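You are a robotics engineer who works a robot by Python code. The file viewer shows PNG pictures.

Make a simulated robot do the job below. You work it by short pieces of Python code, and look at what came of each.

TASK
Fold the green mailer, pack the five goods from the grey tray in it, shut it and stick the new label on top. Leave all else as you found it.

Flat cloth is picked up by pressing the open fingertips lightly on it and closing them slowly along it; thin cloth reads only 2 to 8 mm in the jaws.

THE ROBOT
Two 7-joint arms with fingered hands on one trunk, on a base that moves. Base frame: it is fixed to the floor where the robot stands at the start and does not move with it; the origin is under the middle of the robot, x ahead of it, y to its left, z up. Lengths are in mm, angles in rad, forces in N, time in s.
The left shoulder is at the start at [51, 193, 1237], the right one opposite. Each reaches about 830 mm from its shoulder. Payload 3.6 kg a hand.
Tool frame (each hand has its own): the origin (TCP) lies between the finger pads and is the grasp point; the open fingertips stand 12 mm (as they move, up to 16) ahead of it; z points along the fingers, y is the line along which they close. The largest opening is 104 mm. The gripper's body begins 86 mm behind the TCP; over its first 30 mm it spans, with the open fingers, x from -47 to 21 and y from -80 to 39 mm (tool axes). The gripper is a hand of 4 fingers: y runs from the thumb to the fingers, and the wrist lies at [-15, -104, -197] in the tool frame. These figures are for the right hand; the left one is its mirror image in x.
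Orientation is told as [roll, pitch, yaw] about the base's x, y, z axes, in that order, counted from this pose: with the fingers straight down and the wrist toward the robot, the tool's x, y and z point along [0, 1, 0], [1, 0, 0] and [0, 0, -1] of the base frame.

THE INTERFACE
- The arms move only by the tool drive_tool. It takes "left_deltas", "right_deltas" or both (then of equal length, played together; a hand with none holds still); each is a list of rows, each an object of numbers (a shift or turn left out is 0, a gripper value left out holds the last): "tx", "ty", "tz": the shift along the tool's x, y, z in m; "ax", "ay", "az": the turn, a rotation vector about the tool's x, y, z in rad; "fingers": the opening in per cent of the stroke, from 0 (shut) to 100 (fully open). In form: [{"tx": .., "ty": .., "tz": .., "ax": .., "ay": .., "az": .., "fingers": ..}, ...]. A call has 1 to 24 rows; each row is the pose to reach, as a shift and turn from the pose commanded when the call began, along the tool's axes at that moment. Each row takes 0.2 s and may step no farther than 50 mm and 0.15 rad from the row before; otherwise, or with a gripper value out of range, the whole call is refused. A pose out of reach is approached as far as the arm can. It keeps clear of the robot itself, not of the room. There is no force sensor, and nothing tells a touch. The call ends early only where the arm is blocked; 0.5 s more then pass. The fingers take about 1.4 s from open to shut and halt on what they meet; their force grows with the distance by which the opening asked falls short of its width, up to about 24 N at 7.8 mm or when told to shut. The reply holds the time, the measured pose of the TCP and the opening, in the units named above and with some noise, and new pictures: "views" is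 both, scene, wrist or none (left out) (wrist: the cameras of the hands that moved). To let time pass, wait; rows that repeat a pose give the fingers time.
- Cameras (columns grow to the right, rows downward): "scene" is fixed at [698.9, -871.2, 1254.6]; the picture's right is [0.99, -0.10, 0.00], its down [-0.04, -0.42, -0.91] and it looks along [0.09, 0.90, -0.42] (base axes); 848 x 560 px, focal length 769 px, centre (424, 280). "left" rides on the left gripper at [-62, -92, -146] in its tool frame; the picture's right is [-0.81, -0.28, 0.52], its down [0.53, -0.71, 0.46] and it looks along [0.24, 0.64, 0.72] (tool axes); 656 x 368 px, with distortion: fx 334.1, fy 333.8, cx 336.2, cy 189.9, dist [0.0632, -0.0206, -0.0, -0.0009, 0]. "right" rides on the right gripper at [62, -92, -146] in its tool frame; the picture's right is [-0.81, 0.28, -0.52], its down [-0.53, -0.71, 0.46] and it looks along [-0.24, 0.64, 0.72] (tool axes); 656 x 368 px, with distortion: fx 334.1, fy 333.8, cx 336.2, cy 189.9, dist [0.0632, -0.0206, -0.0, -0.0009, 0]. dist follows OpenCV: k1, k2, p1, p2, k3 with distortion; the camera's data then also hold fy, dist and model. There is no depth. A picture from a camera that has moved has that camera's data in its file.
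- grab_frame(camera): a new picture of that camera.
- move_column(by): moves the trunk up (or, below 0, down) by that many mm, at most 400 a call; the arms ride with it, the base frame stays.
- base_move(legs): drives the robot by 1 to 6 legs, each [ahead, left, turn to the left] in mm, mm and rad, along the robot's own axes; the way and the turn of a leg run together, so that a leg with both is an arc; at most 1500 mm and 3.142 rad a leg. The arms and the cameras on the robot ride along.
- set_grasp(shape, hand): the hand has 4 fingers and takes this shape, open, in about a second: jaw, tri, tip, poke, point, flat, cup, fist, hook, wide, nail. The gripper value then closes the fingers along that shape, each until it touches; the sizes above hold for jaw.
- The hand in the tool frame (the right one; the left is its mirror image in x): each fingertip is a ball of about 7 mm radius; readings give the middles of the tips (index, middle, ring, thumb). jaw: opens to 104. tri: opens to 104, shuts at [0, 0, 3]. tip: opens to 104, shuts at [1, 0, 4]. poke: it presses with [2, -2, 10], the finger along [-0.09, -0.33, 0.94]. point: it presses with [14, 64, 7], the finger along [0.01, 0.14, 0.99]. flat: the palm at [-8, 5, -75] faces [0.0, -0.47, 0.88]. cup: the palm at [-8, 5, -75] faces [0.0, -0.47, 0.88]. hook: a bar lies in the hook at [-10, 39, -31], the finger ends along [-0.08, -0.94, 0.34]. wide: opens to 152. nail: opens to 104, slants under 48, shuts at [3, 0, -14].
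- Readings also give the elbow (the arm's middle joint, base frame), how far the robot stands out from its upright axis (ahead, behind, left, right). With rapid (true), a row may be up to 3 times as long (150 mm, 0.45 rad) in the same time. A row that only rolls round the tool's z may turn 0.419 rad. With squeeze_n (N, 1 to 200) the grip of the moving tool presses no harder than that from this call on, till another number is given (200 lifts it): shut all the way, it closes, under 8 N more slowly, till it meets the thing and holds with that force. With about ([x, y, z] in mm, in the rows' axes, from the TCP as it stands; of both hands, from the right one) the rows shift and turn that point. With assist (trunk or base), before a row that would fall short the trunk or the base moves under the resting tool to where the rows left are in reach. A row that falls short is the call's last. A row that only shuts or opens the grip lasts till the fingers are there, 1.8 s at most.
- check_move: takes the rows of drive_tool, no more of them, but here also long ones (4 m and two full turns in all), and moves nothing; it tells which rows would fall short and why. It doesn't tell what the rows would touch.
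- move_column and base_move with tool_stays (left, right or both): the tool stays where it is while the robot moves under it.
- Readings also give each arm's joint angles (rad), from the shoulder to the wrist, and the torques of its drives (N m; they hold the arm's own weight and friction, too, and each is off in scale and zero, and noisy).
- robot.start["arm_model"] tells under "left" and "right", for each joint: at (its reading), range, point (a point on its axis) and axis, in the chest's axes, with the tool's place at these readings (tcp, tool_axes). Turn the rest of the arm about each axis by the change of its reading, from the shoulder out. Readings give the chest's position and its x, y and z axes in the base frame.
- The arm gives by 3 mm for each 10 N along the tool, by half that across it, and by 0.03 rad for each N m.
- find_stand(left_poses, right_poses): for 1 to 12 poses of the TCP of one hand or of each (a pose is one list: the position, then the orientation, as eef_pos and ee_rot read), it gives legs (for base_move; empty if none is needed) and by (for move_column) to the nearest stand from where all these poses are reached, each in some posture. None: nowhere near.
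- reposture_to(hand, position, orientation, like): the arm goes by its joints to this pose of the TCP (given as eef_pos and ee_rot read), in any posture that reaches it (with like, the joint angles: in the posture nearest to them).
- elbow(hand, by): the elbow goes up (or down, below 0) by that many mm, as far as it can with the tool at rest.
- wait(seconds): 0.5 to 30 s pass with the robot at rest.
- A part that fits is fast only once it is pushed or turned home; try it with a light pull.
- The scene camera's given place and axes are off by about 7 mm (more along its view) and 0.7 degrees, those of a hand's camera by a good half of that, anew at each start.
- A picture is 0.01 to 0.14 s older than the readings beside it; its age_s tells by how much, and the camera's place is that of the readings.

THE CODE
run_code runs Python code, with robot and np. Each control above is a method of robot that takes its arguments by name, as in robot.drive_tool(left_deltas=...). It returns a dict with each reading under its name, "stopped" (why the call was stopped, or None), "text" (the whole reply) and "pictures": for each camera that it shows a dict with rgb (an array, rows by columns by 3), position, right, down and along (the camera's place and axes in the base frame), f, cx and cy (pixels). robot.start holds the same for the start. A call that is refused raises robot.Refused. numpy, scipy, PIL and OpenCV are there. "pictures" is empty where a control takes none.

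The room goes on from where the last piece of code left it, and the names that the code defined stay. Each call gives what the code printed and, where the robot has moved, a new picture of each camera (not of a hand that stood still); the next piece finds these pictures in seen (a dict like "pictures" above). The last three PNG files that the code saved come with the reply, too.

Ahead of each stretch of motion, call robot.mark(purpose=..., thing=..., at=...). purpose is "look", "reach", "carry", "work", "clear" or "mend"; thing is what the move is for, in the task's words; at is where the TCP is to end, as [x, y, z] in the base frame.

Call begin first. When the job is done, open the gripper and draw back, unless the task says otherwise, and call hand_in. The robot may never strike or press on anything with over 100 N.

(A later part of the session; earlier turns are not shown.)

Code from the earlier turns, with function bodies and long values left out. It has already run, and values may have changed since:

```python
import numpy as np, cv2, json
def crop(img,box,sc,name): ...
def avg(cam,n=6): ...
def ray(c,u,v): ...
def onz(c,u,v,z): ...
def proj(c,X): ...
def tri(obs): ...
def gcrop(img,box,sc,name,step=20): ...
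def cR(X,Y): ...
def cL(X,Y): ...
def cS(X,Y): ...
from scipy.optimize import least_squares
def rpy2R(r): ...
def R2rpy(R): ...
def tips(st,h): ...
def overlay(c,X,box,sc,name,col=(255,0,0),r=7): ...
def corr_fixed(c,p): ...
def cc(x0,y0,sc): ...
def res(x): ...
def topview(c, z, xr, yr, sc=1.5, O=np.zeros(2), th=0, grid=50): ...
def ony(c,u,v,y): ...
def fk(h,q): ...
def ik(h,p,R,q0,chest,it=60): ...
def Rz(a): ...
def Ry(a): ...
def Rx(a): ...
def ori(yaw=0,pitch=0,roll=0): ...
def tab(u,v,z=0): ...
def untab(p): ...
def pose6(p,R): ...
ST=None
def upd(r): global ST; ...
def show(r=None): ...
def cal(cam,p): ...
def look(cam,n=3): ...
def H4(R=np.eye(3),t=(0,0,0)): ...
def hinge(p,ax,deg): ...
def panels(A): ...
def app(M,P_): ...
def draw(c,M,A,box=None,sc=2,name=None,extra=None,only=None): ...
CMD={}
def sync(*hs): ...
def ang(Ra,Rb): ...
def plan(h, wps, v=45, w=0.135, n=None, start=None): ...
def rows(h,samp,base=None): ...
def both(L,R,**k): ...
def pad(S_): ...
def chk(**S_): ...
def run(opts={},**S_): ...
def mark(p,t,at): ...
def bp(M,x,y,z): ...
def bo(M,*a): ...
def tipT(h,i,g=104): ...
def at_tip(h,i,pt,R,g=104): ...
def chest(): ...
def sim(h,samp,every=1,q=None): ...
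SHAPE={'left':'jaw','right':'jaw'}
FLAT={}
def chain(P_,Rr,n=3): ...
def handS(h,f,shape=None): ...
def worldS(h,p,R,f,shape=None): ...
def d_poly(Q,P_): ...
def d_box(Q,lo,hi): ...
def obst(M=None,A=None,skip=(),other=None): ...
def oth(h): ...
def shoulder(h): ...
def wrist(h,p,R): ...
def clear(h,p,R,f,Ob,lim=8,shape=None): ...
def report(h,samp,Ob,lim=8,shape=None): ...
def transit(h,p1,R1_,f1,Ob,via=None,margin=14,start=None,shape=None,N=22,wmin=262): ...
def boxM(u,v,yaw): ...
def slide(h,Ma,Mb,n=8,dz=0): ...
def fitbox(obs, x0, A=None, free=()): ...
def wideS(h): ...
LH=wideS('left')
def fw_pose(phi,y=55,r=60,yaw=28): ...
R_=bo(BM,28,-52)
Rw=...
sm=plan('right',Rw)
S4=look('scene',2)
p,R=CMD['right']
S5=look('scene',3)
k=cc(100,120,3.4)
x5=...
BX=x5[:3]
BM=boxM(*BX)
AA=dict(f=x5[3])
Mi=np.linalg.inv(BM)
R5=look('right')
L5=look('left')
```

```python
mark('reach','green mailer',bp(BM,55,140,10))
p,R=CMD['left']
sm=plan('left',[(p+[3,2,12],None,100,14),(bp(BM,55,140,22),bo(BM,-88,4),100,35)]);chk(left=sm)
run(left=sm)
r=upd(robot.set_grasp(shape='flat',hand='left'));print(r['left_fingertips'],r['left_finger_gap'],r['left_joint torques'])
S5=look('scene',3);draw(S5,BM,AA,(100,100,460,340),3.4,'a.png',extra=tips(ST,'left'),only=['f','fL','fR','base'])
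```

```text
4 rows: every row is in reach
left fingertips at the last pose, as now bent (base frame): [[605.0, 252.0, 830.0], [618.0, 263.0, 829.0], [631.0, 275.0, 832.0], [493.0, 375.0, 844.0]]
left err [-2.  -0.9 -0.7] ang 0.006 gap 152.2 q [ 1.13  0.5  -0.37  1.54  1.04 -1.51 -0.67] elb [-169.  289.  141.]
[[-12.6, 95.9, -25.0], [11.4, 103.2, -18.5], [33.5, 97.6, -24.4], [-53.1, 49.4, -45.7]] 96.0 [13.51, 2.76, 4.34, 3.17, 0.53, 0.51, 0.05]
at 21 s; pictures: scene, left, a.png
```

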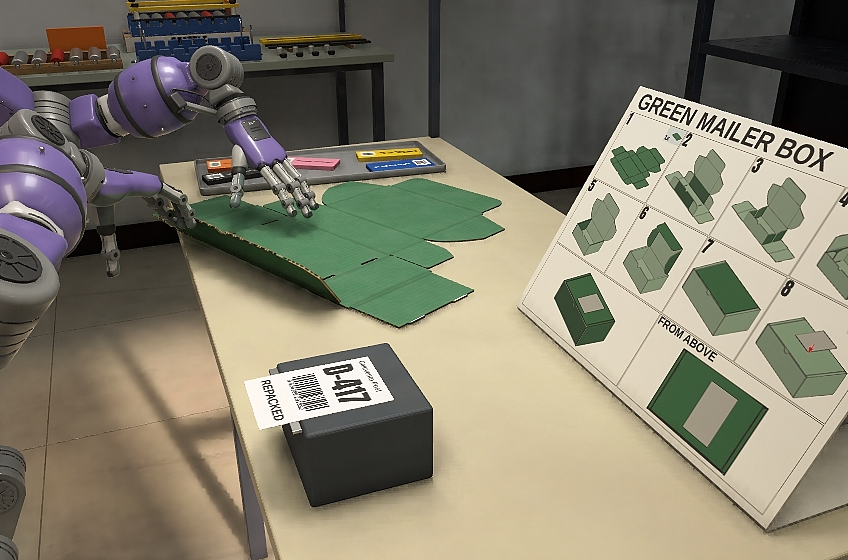

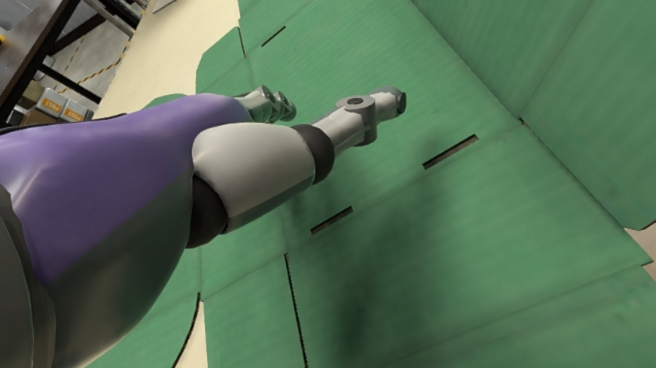

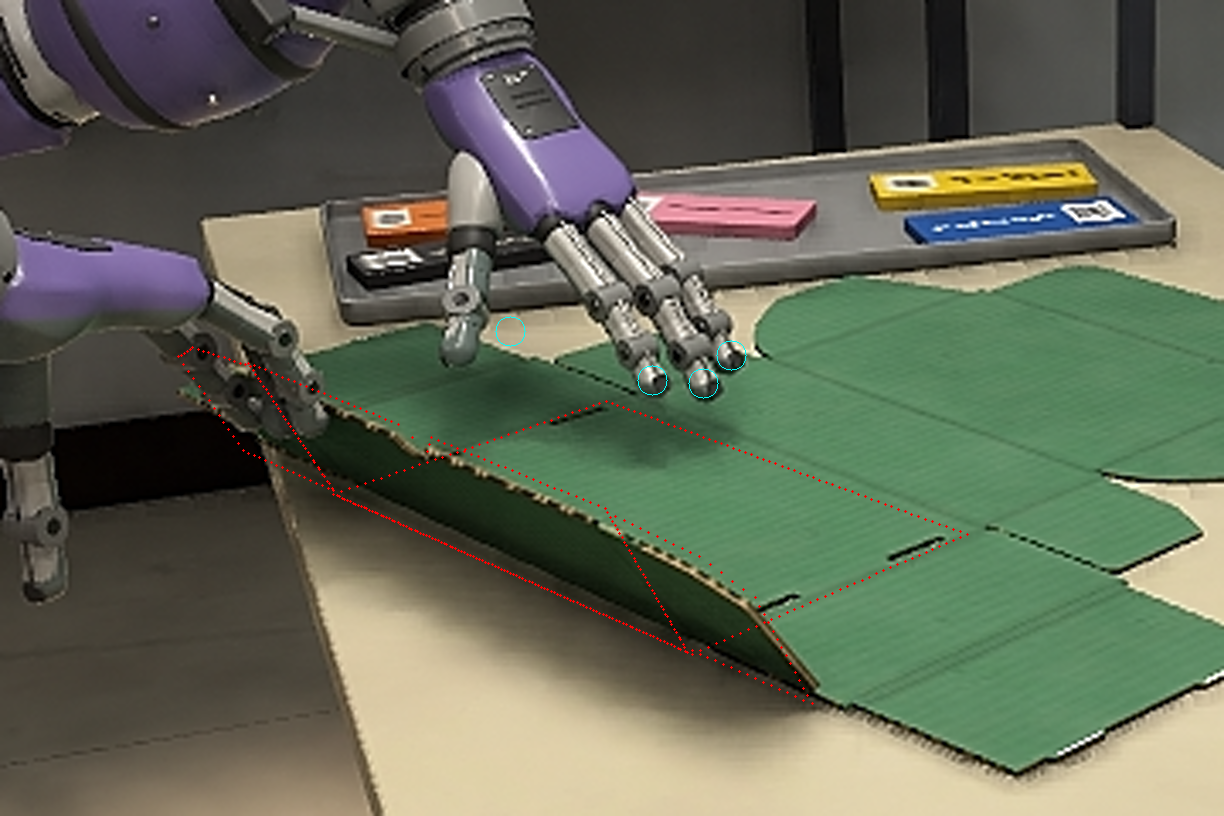

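```python
import re
def tipsnow(h):
    t=robot.check_move(**{h+'_deltas':[dict(tx=0.)]})['text']
    W=np.array(json.loads(re.search(h+r' fingertips.*?: (\[\[.*?\]\])',t).group(1)));p,R=CMD[h];return (W-p)@R
print(tipsnow('left').round())
def fit6(obs,x0,A=None,free=()):
    A=dict(A or {})
    def MM(x): return boxM(*x[:3])@H4(Ry(x[4])@Rx(x[5]),(0,0,x[3]))
    def rs(x):
        M=MM(x);P_=panels({**A,**dict(zip(free,x[6:]))});r=[]
        for c,uv,n,i in obs: r+=list(proj(c,app(M,P_[n][i] if n else np.array(i,float)))[0]-uv)
        return np.array(r)
    so=least_squares(rs,np.r_[x0[:3],0,0,0,[A.get(k,0) for k in free]]);print(so.x.round(1),'res',so.fun.round(1));return so.x,MM(so.x)
k=cc(100,100,3.4);L5=look('left')
ob=[(S5,k(988,527),None,(78,-119,1)),(S5,k(1016,770),None,(-71,-281,1)),(S5,k(1127,581),None,(78,-198,1)),(S5,k(1097,470),None,(155,-110,1)),(S5,k(752,606),'fR',2),(S5,k(817,688),'fR',1),(S5,k(436,453),'f',5),(L5,(521,119),None,(-78,117.5,1)),(L5,(286,254),None,(78,117.5,1))]
x6,M6=fit6(ob,BX,AA,('f',))
x5=fitbox(ob,BX,AA,('f',))
draw(L5,boxM(*x5[:3]),dict(f=x5[3]),None,2,'a.png')
```

```text
[[-14.  97. -24.]
 [  9. 103. -16.]
 [ 31.  98. -22.]
 [-55.  49. -44.]]
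[ 1.512e+02 -1.790e+01  2.610e+01  1.400e+00  8.000e-01  1.000e-01
  5.490e+01] res [-0.6 -0.4  0.1  0.4 -0.9 -0.8 -1.3  0.4 -0.2 -0.2  2.3  1.4 -2.  -1.7
 -1.   0.3  0.6 -0.5]
[151.1 -18.5  26.1  57. ] res [-0.5 -0.3  0.3  1.9 -0.8 -0.9 -1.3 -0.1  0.7  0.6  2.6  3.  -0.9 -0.9
 -0.4  2.2  1.4 -1.1]
at 21 s; pictures: scene, a.png
```

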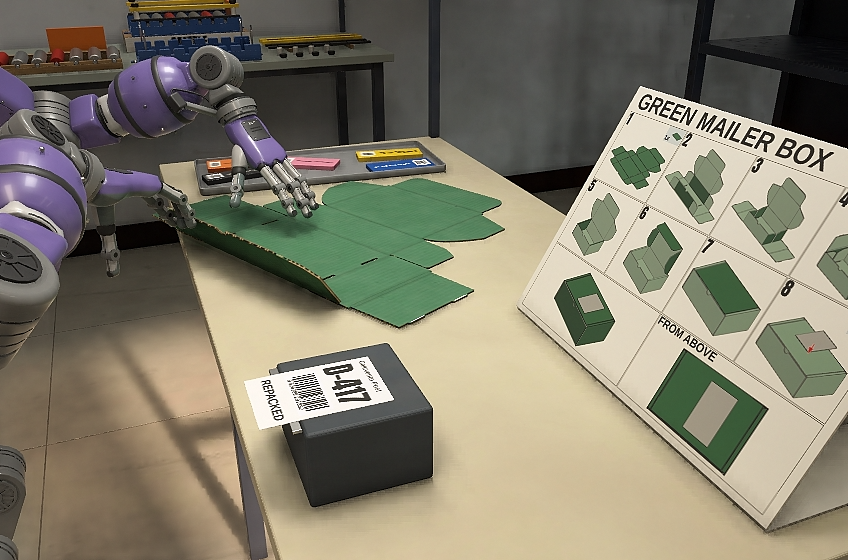

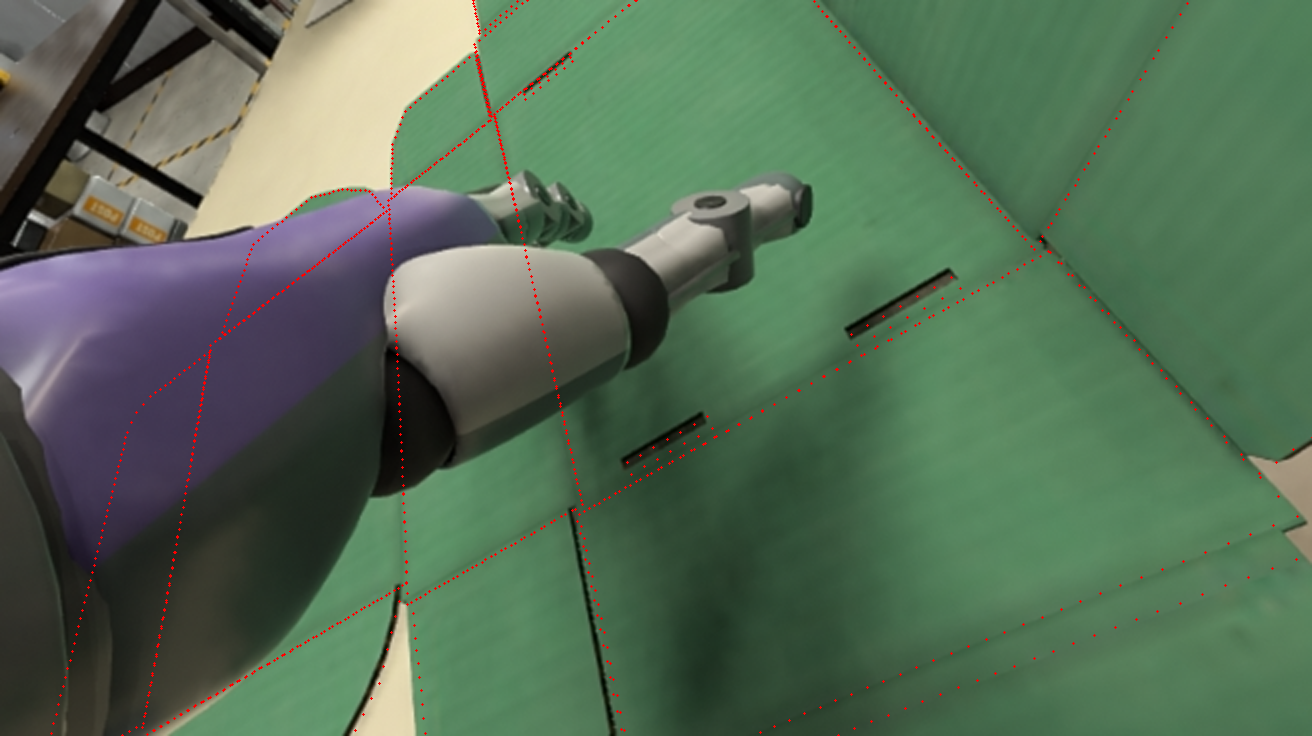

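```python
BX=np.array([151.1,-18.3,26.1]);BM=boxM(*BX);AA=dict(f=55)
p,R=np.array(ST['left_eef_pos']),rpy2R(ST['left_ee_rot'])
for n,a_,b_ in [('tip',k(459,348),(394,101)),('ip',k(461,298),(358,112)),('mcp',k(472,240),(313,153)),('base',k(470,175),(205,170))]:
    X,e=tri([(S5,*a_),(L5,*b_)]);print(n,((X-p)@R).round(),e)
```

```text
tip [-69.  31. -36.] [1.7, 1.7]
ip [-55.  18. -53.] [0.3, 0.3]
mcp [-33.  -3. -68.] [2.3, 2.3]
base [-16. -19. -94.] [2.9, 2.9]
at 21 s; pictures: none, as the robot has not moved
```

```python
FLAT['tips']=[(13,96,-25),(-11,103,-18.5),(-33,98,-24),(69,31,-36)];SHAPE['left']='flat'
Rh=bo(BM,-90,-12);ph=bp(BM,70,30,8.2-5)-Rh@np.array([11,103,-18.5])
LH=worldS('left',ph,Rh,100)
def fw_pose(phi,y=30,r=60):
    a=np.radians(phi);pt=np.array([-76-r*np.cos(a)-9.5*np.sin(a),y,r*np.sin(a)-9.5*np.cos(a)])
    R=bo(BM,np.interp(phi,[60,140],[12,5]),np.interp(phi,[60,140],[-14,-4]))
    return at_tip('right',2,bp(BM,*pt),R),R,100
for f_ in (130,145,155):
    print(f_,clear('left',ph,Rh,100,obst(BM,dict(f=f_),skip=('base','b','table','oL')),25),'|',clear('right',*fw_pose(f_),obst(BM,dict(f=f_),other=LH),15))
smL=plan('left',[(ph+[0,0,10],Rh,100,25),(ph,Rh,100,6)]);chk(left=smL)
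smR=plan('right',[(*fw_pose(a,y=np.interp(a,[60,100],[55,30])),16) for a in range(64,148,9)]);chk(right=smR)
mark('work','green mailer',smR[-1][0])
run(left=smL);print(ST['left_joint torques'],app(np.linalg.inv(BM),tips(ST,'left')).round())
run(right=smR)
S4=look('scene',2);draw(S4,BM,dict(f=145),(100,120,460,360),3.4,'a.png',extra=tips(ST,'right'),only=['f','fL','fR','base'])
print(ST['right_joint torques'])
run(right=plan('right',[(*fw_pose(a),22) for a in (130,110,95,82)]))
print(ST['right_joint torques'])
S5=look('scene',3);draw(S5,BM,dict(f=90),(100,120,460,360),3.4,'b.png',extra=tips(ST,'right'),only=['f','fL','fR','base'])
```

```text
130 W491  | W296 f:f1_9 0
145 W491 f:th_6 23, fL:th_6 23 | W314 f:f1_9 -1
155 W491 f:th_6 10, fL:th_6 10 | W323 f:f1_9 -2
4 rows: every row is in reach
left fingertips at the last pose, as now bent (base frame): [[624.0, 241.0, 807.0], [647.0, 250.0, 802.0], [658.0, 269.0, 807.0], [560.0, 251.0, 817.0]]
8 rows: every row is in reach
right fingertips at the last pose, as now bent (base frame): [[546.0, 204.0, 839.0], [559.0, 193.0, 838.0], [571.0, 183.0, 842.0], [470.0, 115.0, 832.0]]
left err [-0.2 -1.6 -0. ] ang 0.012 gap 96.0 q [ 1.02  0.44 -0.25  1.31  1.25 -1.26 -1.07] elb [-191.  276.  118.]
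[10.96, 3.75, 2.86, 3.31, 0.39, 0.08, 0.0] [[45. 37.  9.]
 [69. 25.  7.]
 [91. 35.  9.]
 [16. 81. 21.]]
right err [-0.8 -1.7  0.7] ang 0.007 gap 103.5 q [ 1.44  0.52 -1.28  2.07  0.49 -1.3   0.89] elb [-121. -363.  187.]
[10.97, -0.27, 7.02, 4.28, -1.0, 0.74, -0.07]
right err [-0.9  0.2 -1. ] ang 0.003 gap 104.2 q [ 1.33  0.73 -1.3   2.34  0.35 -1.19  0.92] elb [-166. -421.  186.]
[9.35, 1.73, 7.15, 6.65, -0.66, 0.59, -0.07]
at 26 s; pictures: scene, right, left, a.png, b.png
```

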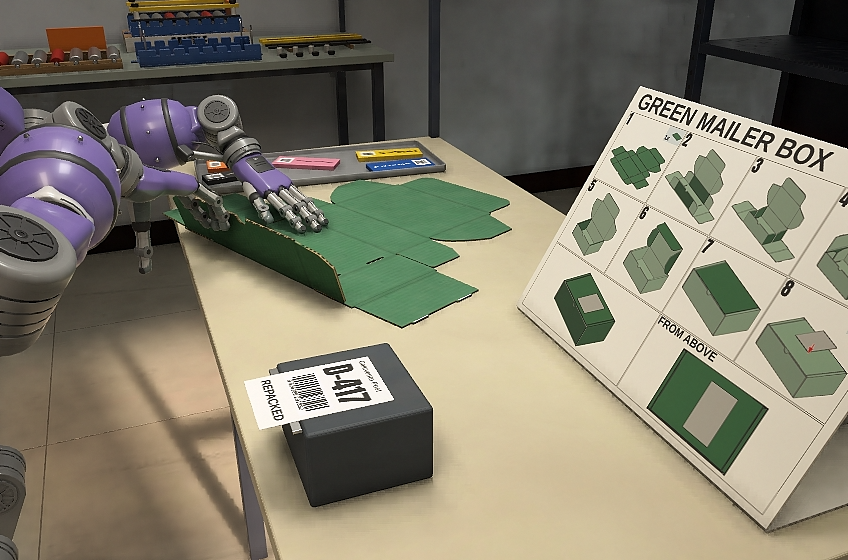

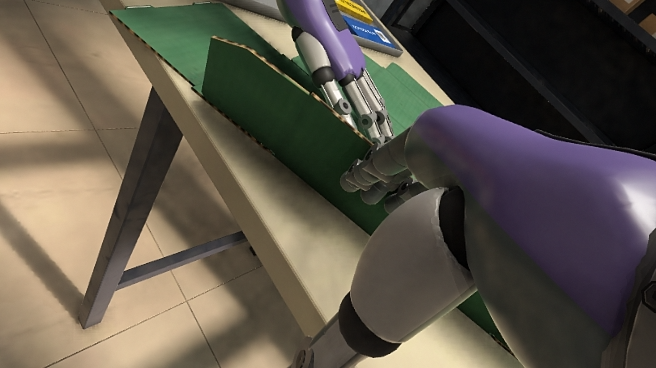

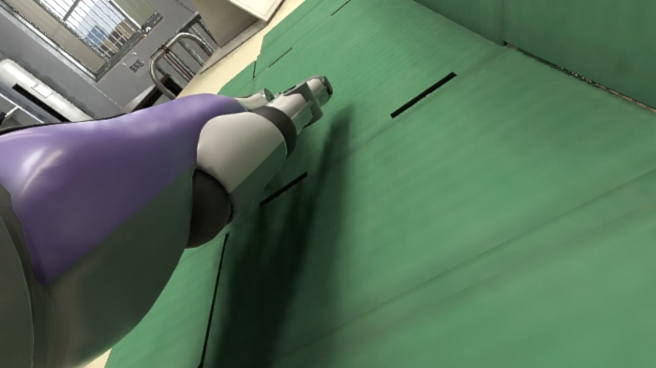

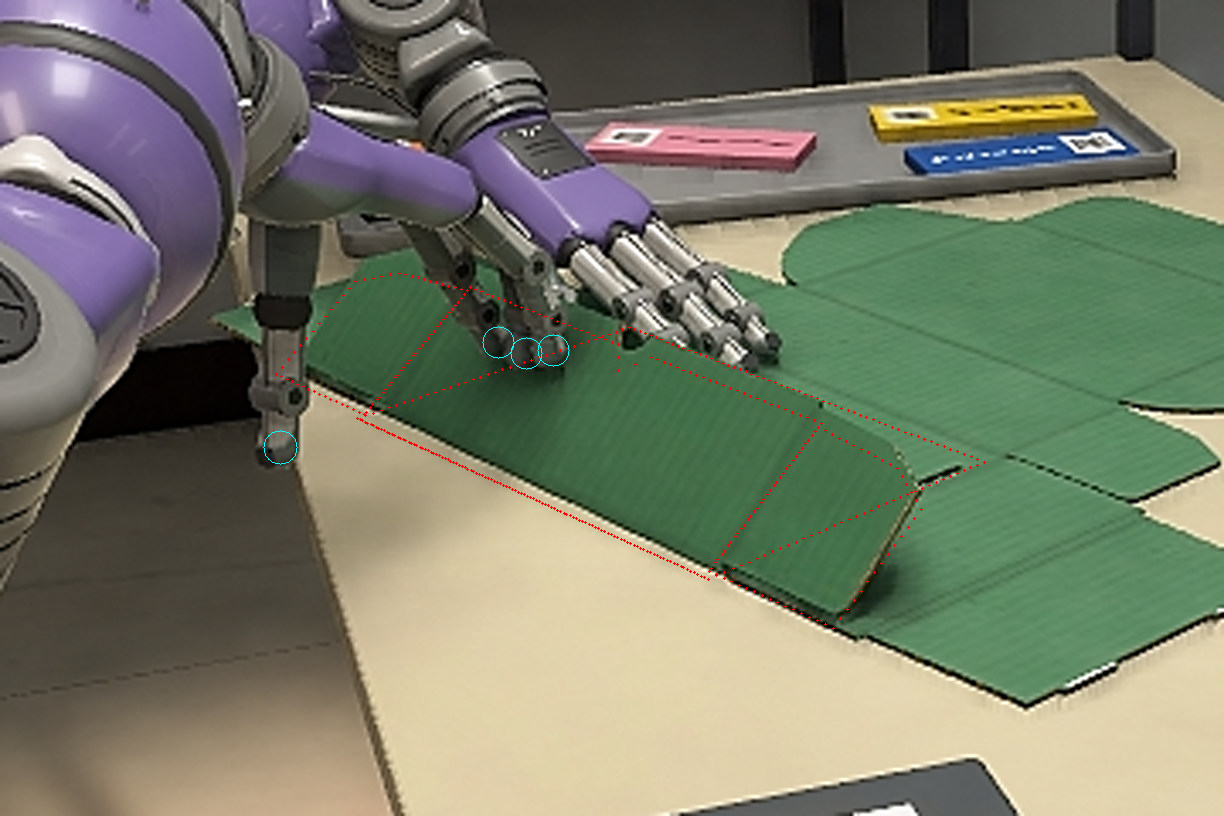

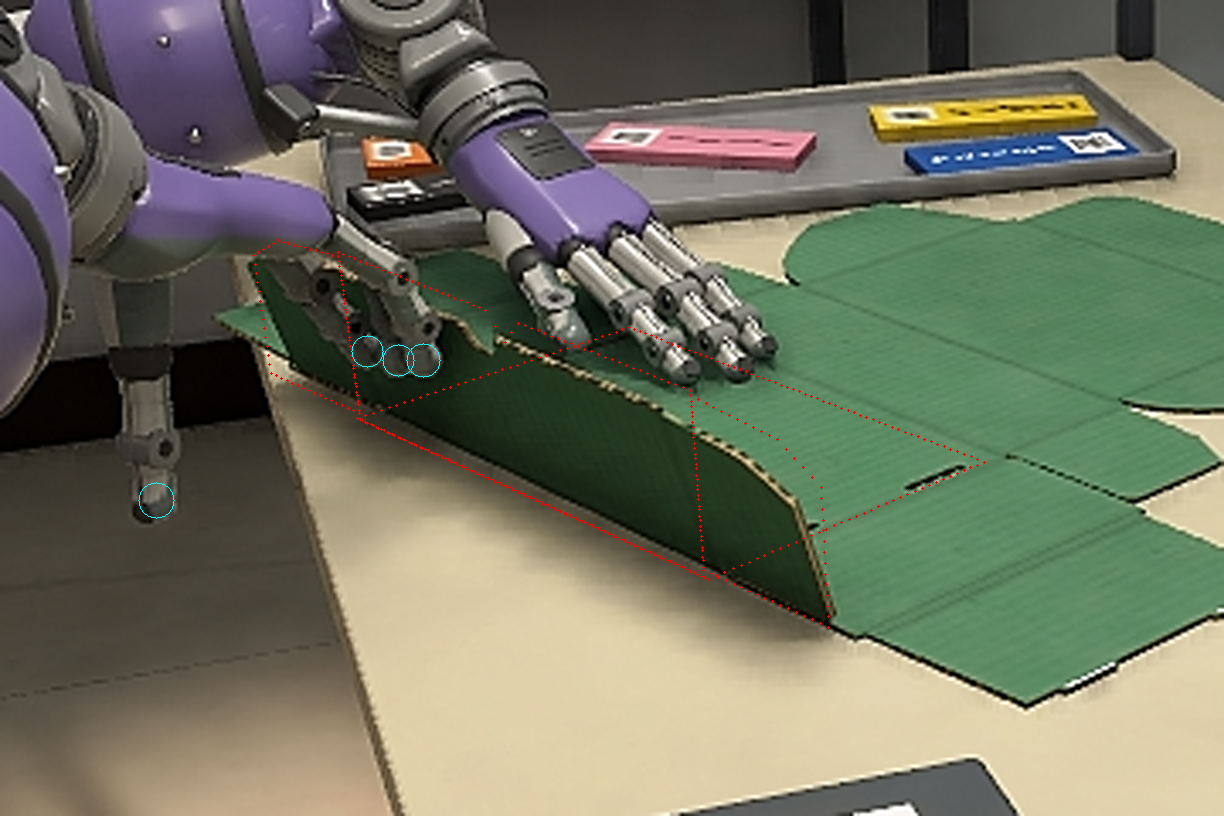

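```python
k=cc(100,120,3.4)
x4=fitbox([(S4,k(1006,455),None,(78,-119,1)),(S4,k(1027,704),None,(-71,-281,1)),(S4,k(1143,509),None,(78,-198,1)),(S4,k(1120,401),None,(155,-110,1)),(S4,k(213,316),None,(-71,281,1)),(S4,k(919,486),'fR',2),(S4,k(843,616),'fR',1),(S4,k(823,402),'f',6),(S4,k(645,337),'f',5)],BX,dict(f=130),('f',))
R5=look('right');L5=look('left')
x5=fitbox([(S5,k(1006,455),None,(78,-119,1)),(S5,k(1027,704),None,(-71,-281,1)),(S5,k(1143,509),None,(78,-198,1)),(S5,k(1120,401),None,(155,-110,1)),(S5,k(217,316),None,(-71,281,1)),(S5,k(795,500),'fR',2),(S5,k(832,618),'fR',1),(S5,k(664,410),'f',6),(S5,k(498,339),'f',5),(R5,(212,36),'fL',2),(R5,(109,11),None,(-71,281,1))],BX,dict(f=75),('f',))
BX=x5[:3];BM=boxM(*BX);AA=dict(f=x5[3])
print(clear('right',np.array(ST['right_eef_pos']),rpy2R(ST['right_ee_rot']),100,obst(BM,AA),20))
draw(R5,BM,AA,(160,0,460,240),4,'a.png',extra=tips(ST,'right'))
```

```text
[162.2 -15.4  24.6 133.4] res [ 0.2  0.  -0.6  0.2 -0.4 -0.2 -1.3 -0.3 -0.3  0.2  0.3  1.   0.9  1.7
 -1.2 -1.1  2.3 -1.6]
[163.4 -17.1  24.2  72.8] res [ 1.2  0.6 -0.6  1.1  0.5  0.5 -0.   0.3  0.3  0.1  0.9  1.5  2.6  2.
 -1.   0.5 -0.3  0.3  0.6 -1.5 -1.1 -1.4]
W237 f:f1_6 2
at 26 s; pictures: a.png
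```

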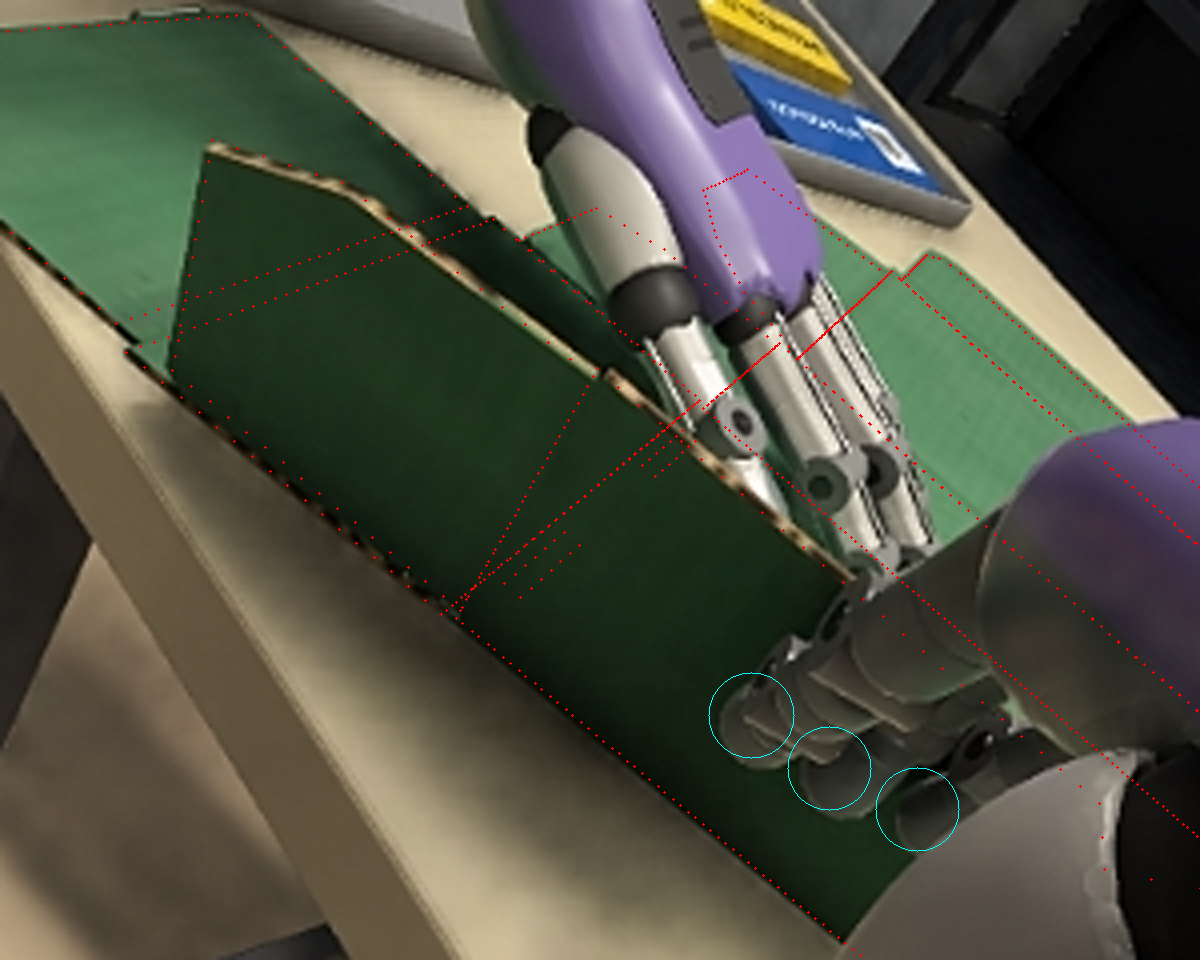

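```python
_handS=handS
def handS(h,f,shape=None):
    shape=shape or SHAPE[h]
    if shape!='wide': return _handS(h,f,shape)
    S_,lab=_handS('right',100,'jaw');S_=S_.copy()
    ch=[[(14,28,-76),(10,66,-54),(7,78,-33),(6,82,-13.5)],[(-12,29,-74),(-12,68,-53),(-11,79,-32),(-11,82,-12)],[(-37,26,-82),(-32,65,-58),(-29,77,-35),(-28,80,-14)]]
    k_=sum([chain(c,[10,9.5,8,7]) for c in ch],[])+chain([(-6,-30,-87),(-3,-46,-55),(-1,-66,-28),(0,-83,-15)],[20,13,10,7.5])
    S_[:40]=k_
    if h=='left': S_[:,0]*=-1
    return S_,lab
def pinchF(M,phi,y=60,r=60,dp=0,h='right'):
    a=np.radians(phi);return bp(M,-76-r*np.cos(a),y,r*np.sin(a)),bo(M,0,phi-90+dp)
def fork(M,roll,slope=10,yaw=0):
    # left hand, wide: finger chord along -y of the box; roll 0: palm faces the front, 90: palm up
    c=np.array([0,.65,.76]);c/=np.linalg.norm(c);n=np.array([0,c[2],-c[1]]);T=np.array([c,n,np.cross(c,n)]).T
    d=Rz(yaw)@Rx(slope)@np.array([0,-1.,0]);dn=Rz(yaw)@Rx(slope)@Ry(roll)@np.array([1.,0,0])
    return M[:3,:3]@np.array([d,dn,np.cross(d,dn)]).T@T.T
BX2=np.array([110,-90,20.]);BM2=boxM(*BX2)
TIPW=np.array([11,82,-12.])
def forkpose(M,pt,*a,**k): R=fork(M,*a,**k);return bp(M,*pt)-R@TIPW,R,100
q=np.array(ST['left_joint angles'])
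for pt,ro,sl_ in [((150,230,30),50,10),((150,95,30),50,10),((125,95,50),30,10),((84,95,62),10,10),((30,95,45),0,14)]:
    p,R,f=forkpose(BM2,pt,ro,sl_);q,e,mg,P_=ik('left',p,R,q,chest());print(pt,q.round(2),round(e),mg.min().round(2),untab(P_[3]).round(),clear('left',p,R,f,obst(),25,'wide'),app(np.linalg.inv(BM2),worldS('left',p,R,f,'wide')[0][[9,19,29,39]]).round().tolist())
q=np.array(ST['right_joint angles'])
for phi,dp in [(70,0),(90,0),(120,-15),(60,-10),(40,-10)]:
    p,R=pinchF(BM2,phi,dp=dp);q,e,mg,P_=ik('right',p,R,q,chest());print(phi,q.round(2),round(e),mg.min().round(2),untab(P_[3]).round(),untab(P_[5]).round(),clear('right',p,R,0,obst(),25))
```

```text
(150, 230, 30) [ 1.01  0.54  0.    0.94  1.91 -1.57  0.83] 0 0.44 [-199.  312.  131.] W573 table:f2_3 4, tray:f2_1 -4 [[164.0, 229.0, 40.0], [150.0, 230.0, 30.0], [137.0, 235.0, 20.0], [79.0, 320.0, 149.0]]
(150, 95, 30) [ 1.08  0.34 -0.11  1.01  1.78 -1.35  0.91] 0 0.66 [-171.  250.  117.] W552 table:f2_3 4, tray:wr3 24 [[164.0, 94.0, 40.0], [150.0, 95.0, 30.0], [137.0, 100.0, 20.0], [79.0, 185.0, 149.0]]
(125, 95, 50) [ 0.96  0.38 -0.12  1.25  1.79 -1.31  0.68] 0 0.7 [-201.  262.  101.] W520 table:f2_3 24 [[134.0, 94.0, 64.0], [125.0, 95.0, 50.0], [116.0, 100.0, 36.0], [24.0, 190.0, 139.0]]
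(84, 95, 62) [ 0.81  0.42 -0.12  1.48  1.78 -1.24  0.42] 0 0.76 [-241.  273.   86.] W481  [[88.0, 93.0, 79.0], [84.0, 95.0, 62.0], [81.0, 101.0, 46.0], [-36.0, 197.0, 113.0]]
(30, 95, 45) [ 0.65  0.47 -0.16  1.71  1.71 -1.15  0.34] 0 0.81 [-286.  288.   78.] W434 table:f2_9 23 [[31.0, 92.0, 62.0], [30.0, 95.0, 45.0], [30.0, 102.0, 29.0], [-93.0, 199.0, 82.0]]
70 [ 1.09  0.69 -1.18  2.42 -0.04 -1.37  1.06] 0 0.09 [-205. -414.  142.] [-152. -137.  207.] W213 
90 [ 1.53  0.61 -1.32  2.22  0.57 -1.49  1.12] 0 0.3 [-120. -392.  215.] [ -75. -109.  259.] W278 
120 [ 1.8   0.49 -1.49  1.89  0.98 -1.4   1.06] 0 0.61 [ -78. -358.  272.] [  5. -80. 271.] W372 
60 [ 0.95  0.8  -1.37  2.39 -0.7  -1.14  1.37] 0 0.13 [-250. -440.  139.] [-199. -155.  137.] W236 
40 [ 0.6   0.77 -1.21  2.16 -1.49 -0.94  1.81] 0 0.35 [-325. -432.  110.] [-230. -166.   48.] W322
at 26 s; pictures: none, as the robot has not moved
```

```python
LH=oth('left')
p1,R1_=pinchF(BM,68,y=58,r=60)
up=R1_@np.array([0,0,-1.])
Ob=obst(BM,dict(f=68),other=LH)
Rw=transit('right',p1+up*22,R1_,55,Ob,via=(0,0,50),margin=10,wmin=225)+[(p1,R1_,45,20)]
sm=plan('right',Rw,v=35);chk(right=sm);report('right',sm,Ob)
```

```text
right transit worst 0.2
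5 rows: every row is in reach
right fingertips at the last pose, as now bent (base frame): [[553.0, 207.0, 874.0], [566.0, 195.0, 874.0], [575.0, 182.0, 878.0], [473.0, 132.0, 831.0]]
   1 [-18. -58.  68.] W225 
   2 [  3. -42.  86.] W230 
   3 [ 22. -24.  80.] W241 
   4 [44. -7. 74.] W263 
   5 [50. -5. 57.] W276
at 26 s; pictures: scene
```

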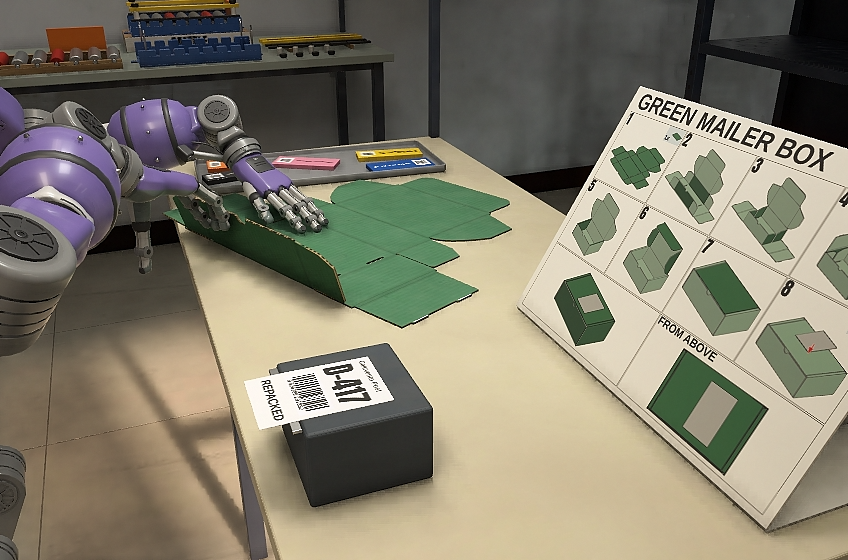

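```python
mark('reach','green mailer',p1)
run(right=plan('right',Rw,v=28))
S5=look('scene',3);draw(S5,BM,dict(f=68),(100,120,460,360),3.4,'a.png',extra=tips(ST,'right'),only=['f','fL','fR','base'])
```

```text
right err [ 1.5 -1.9 -1.3] ang 0.003 gap 50.5 q [ 1.29  0.54 -1.3   2.18  0.02 -1.26  1.09] elb [-150. -372.  152.]
at 28 s; pictures: scene, right, a.png
```

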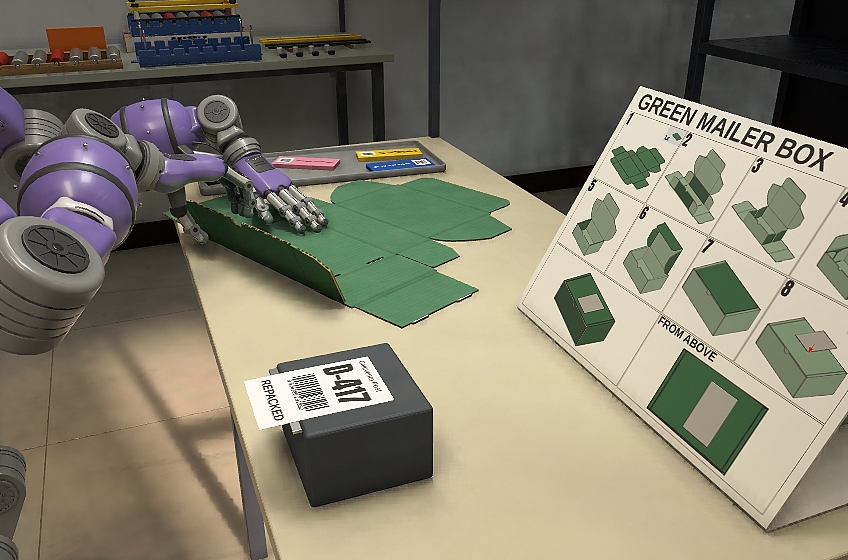

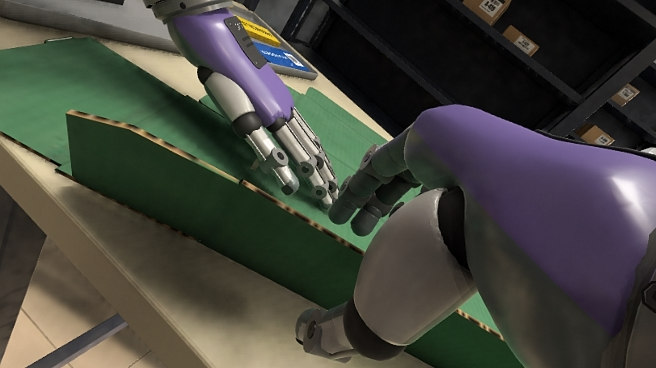

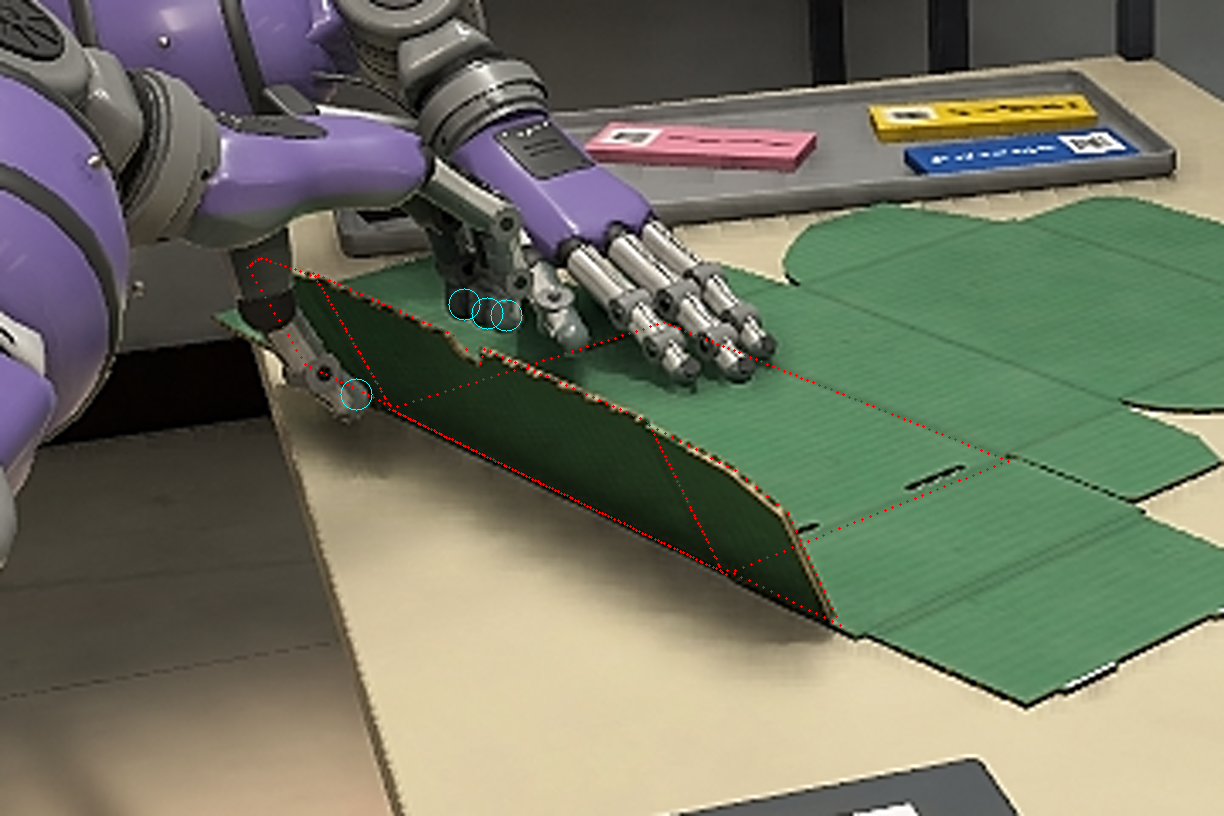

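```python
pl,Rl=CMD['left'];p,R=CMD['right']
mark('reach','green mailer',p)
S_=dict(left=plan('left',[(pl+[0,0,25],None,100,22),(pl+BM[:3,:3]@[25,50,110],BM[:3,:3]@Rz(5)@Ry(20)@BM[:3,:3].T@Rl,100,40)],n=6),right=plan('right',[(p,R,0)],n=4))
chk(**S_);run(**S_)
r=upd(robot.set_grasp(shape='wide',hand='left'));SHAPE['left']='wide'
print(r['right_finger_gap'],r['right_fingertips'],r['left_fingertips'])
S5=look('scene',3);draw(S5,BM,dict(f=68),(100,120,460,360),3.4,'a.png',extra=tips(ST,'right'),only=['f','fL','fR','base'])
```

```text
6 rows: every row is in reach
left fingertips at the last pose, as now bent (base frame): [[629.0, 311.0, 918.0], [651.0, 318.0, 907.0], [658.0, 340.0, 902.0], [582.0, 324.0, 941.0]]
right fingertips at the last pose, as now bent (base frame): [[534.0, 191.0, 863.0], [545.0, 179.0, 864.0], [555.0, 165.0, 867.0], [493.0, 148.0, 841.0]]
left err [ 0.1 -0.8 -2.1] ang 0.005 gap 0.3 q [ 1.28  0.52 -0.19  1.12  1.41 -1.61 -0.79] elb [-144.  300.  174.]
right err [ 1.4 -1.9 -1. ] ang 0.004 gap 0.4 q [ 1.29  0.54 -1.3   2.18  0.02 -1.26  1.09] elb [-150. -372.  152.]
1.0 [[2.6, 3.6, 1.8], [-10.1, 4.6, 2.9], [-26.7, 1.5, -0.3], [0.5, -6.9, 2.6]] [[-6.1, 82.8, -14.1], [11.7, 84.8, -12.8], [27.6, 83.8, -17.9], [-10.4, -72.8, -8.2]]
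at 30 s; pictures: scene, right, left, a.png
```

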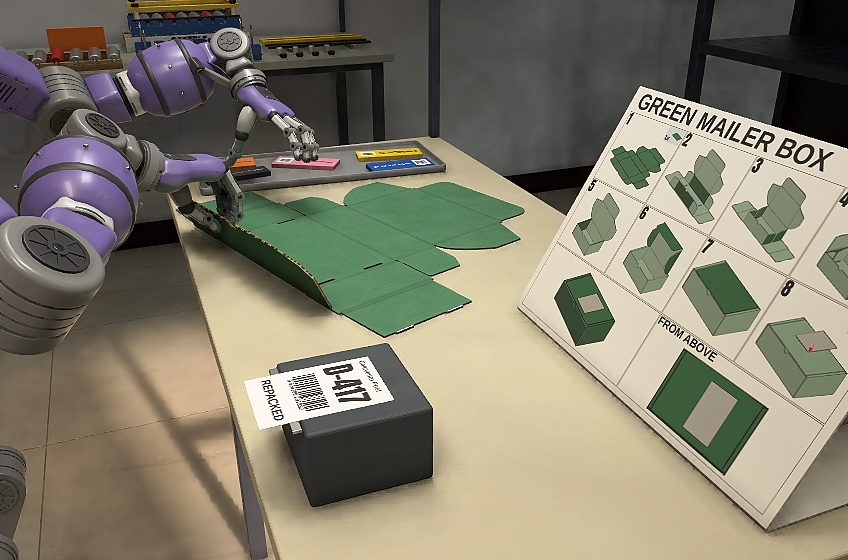

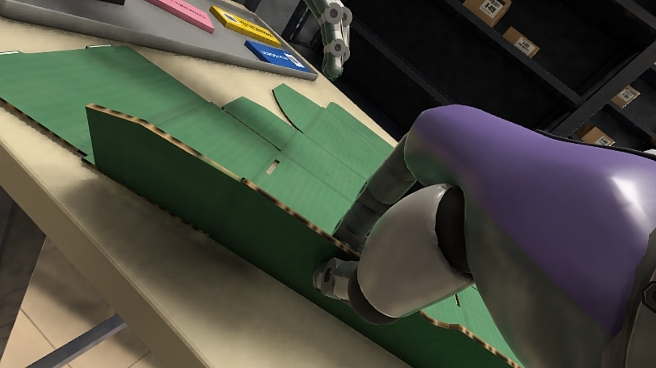

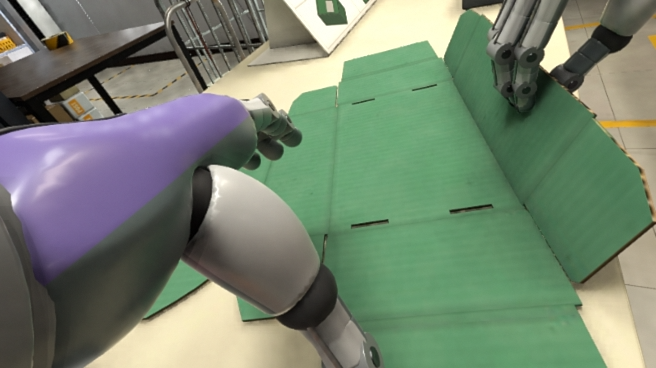

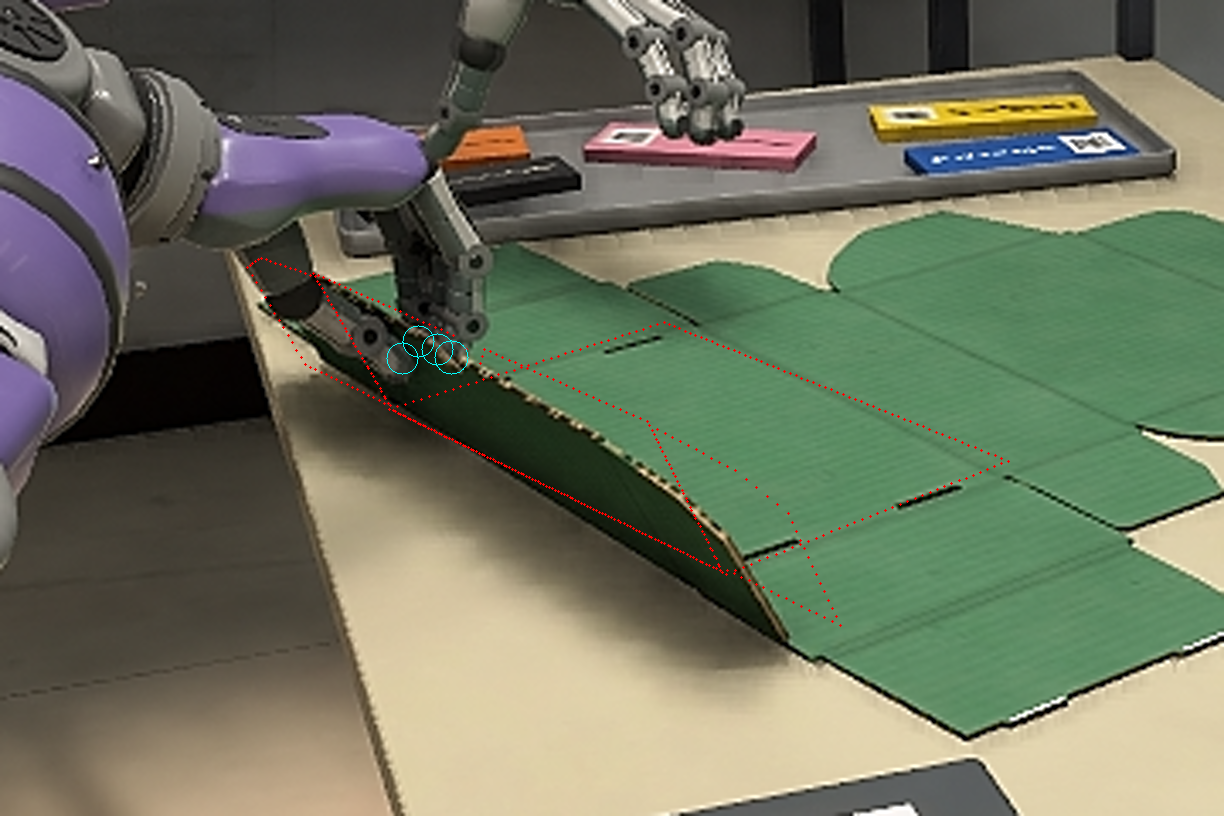

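```python
L5=look('left');R5=look('right')
k=cc(100,120,3.4)
ob=[(S5,k(1005,477),None,(78,-119,1)),(S5,k(966,737),None,(-71,-281,1)),(S5,k(1131,541),None,(78,-198,1)),(S5,k(700,324),None,(78,119,1)),(S5,k(1139,426),'dR',0),(S5,k(835,290),'dL',0),(S5,k(722,540),'fR',2),(S5,k(788,636),'fR',1),(L5,(525,206),None,(-78,117.5,1)),(L5,(581,305),None,(-78,198,1)),(L5,(654,222),'fL',2),(L5,(325,235),None,(78,119,1)),(R5,(87,105),'fL',2),(R5,(243,180),'f',2),(R5,(83,160),None,(-78,198,1))]
x6,M6=fit6(ob,BX,dict(f=60,b=0),('f','b'))
draw(S5,M6,dict(f=x6[6],b=x6[7]),(140,150,540,360),3.4,'a.png');draw(R5,M6,dict(f=x6[6],b=x6[7]),None,2,'b.png')
pr,Rr=np.array(ST['right_eef_pos']),rpy2R(ST['right_ee_rot'])
WF=M6@hinge((-76,0,0),(0,1,0),x6[6]);G=np.linalg.inv(WF)@H4(Rr,pr);print(G.round(2))
```

```text
[ 1.624e+02 -2.730e+01  1.900e+01  3.000e-01  1.000e-01 -1.000e-01
  6.340e+01  1.200e+00] res [ 0.8  0.1 -0.4  0.1  0.3 -0.8 -0.5  0.5 -1.8 -1.   2.1  1.   1.9 -0.7
  2.4  2.5 -0.4 -1.6 -0.5 -4.2 -2.7 -0.4  2.7 -1.  -0.6 -1.4 -4.7 -0.2
 -1.9 -0.8]
[[-4.0000e-02  7.0000e-02  1.0000e+00 -1.3422e+02]
 [ 1.0000e+00  8.0000e-02  4.0000e-02  5.5700e+01]
 [-8.0000e-02  9.9000e-01 -8.0000e-02  4.3100e+00]
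 [ 0.0000e+00  0.0000e+00  0.0000e+00  1.0000e+00]]
at 30 s; pictures: a.png, b.png
```

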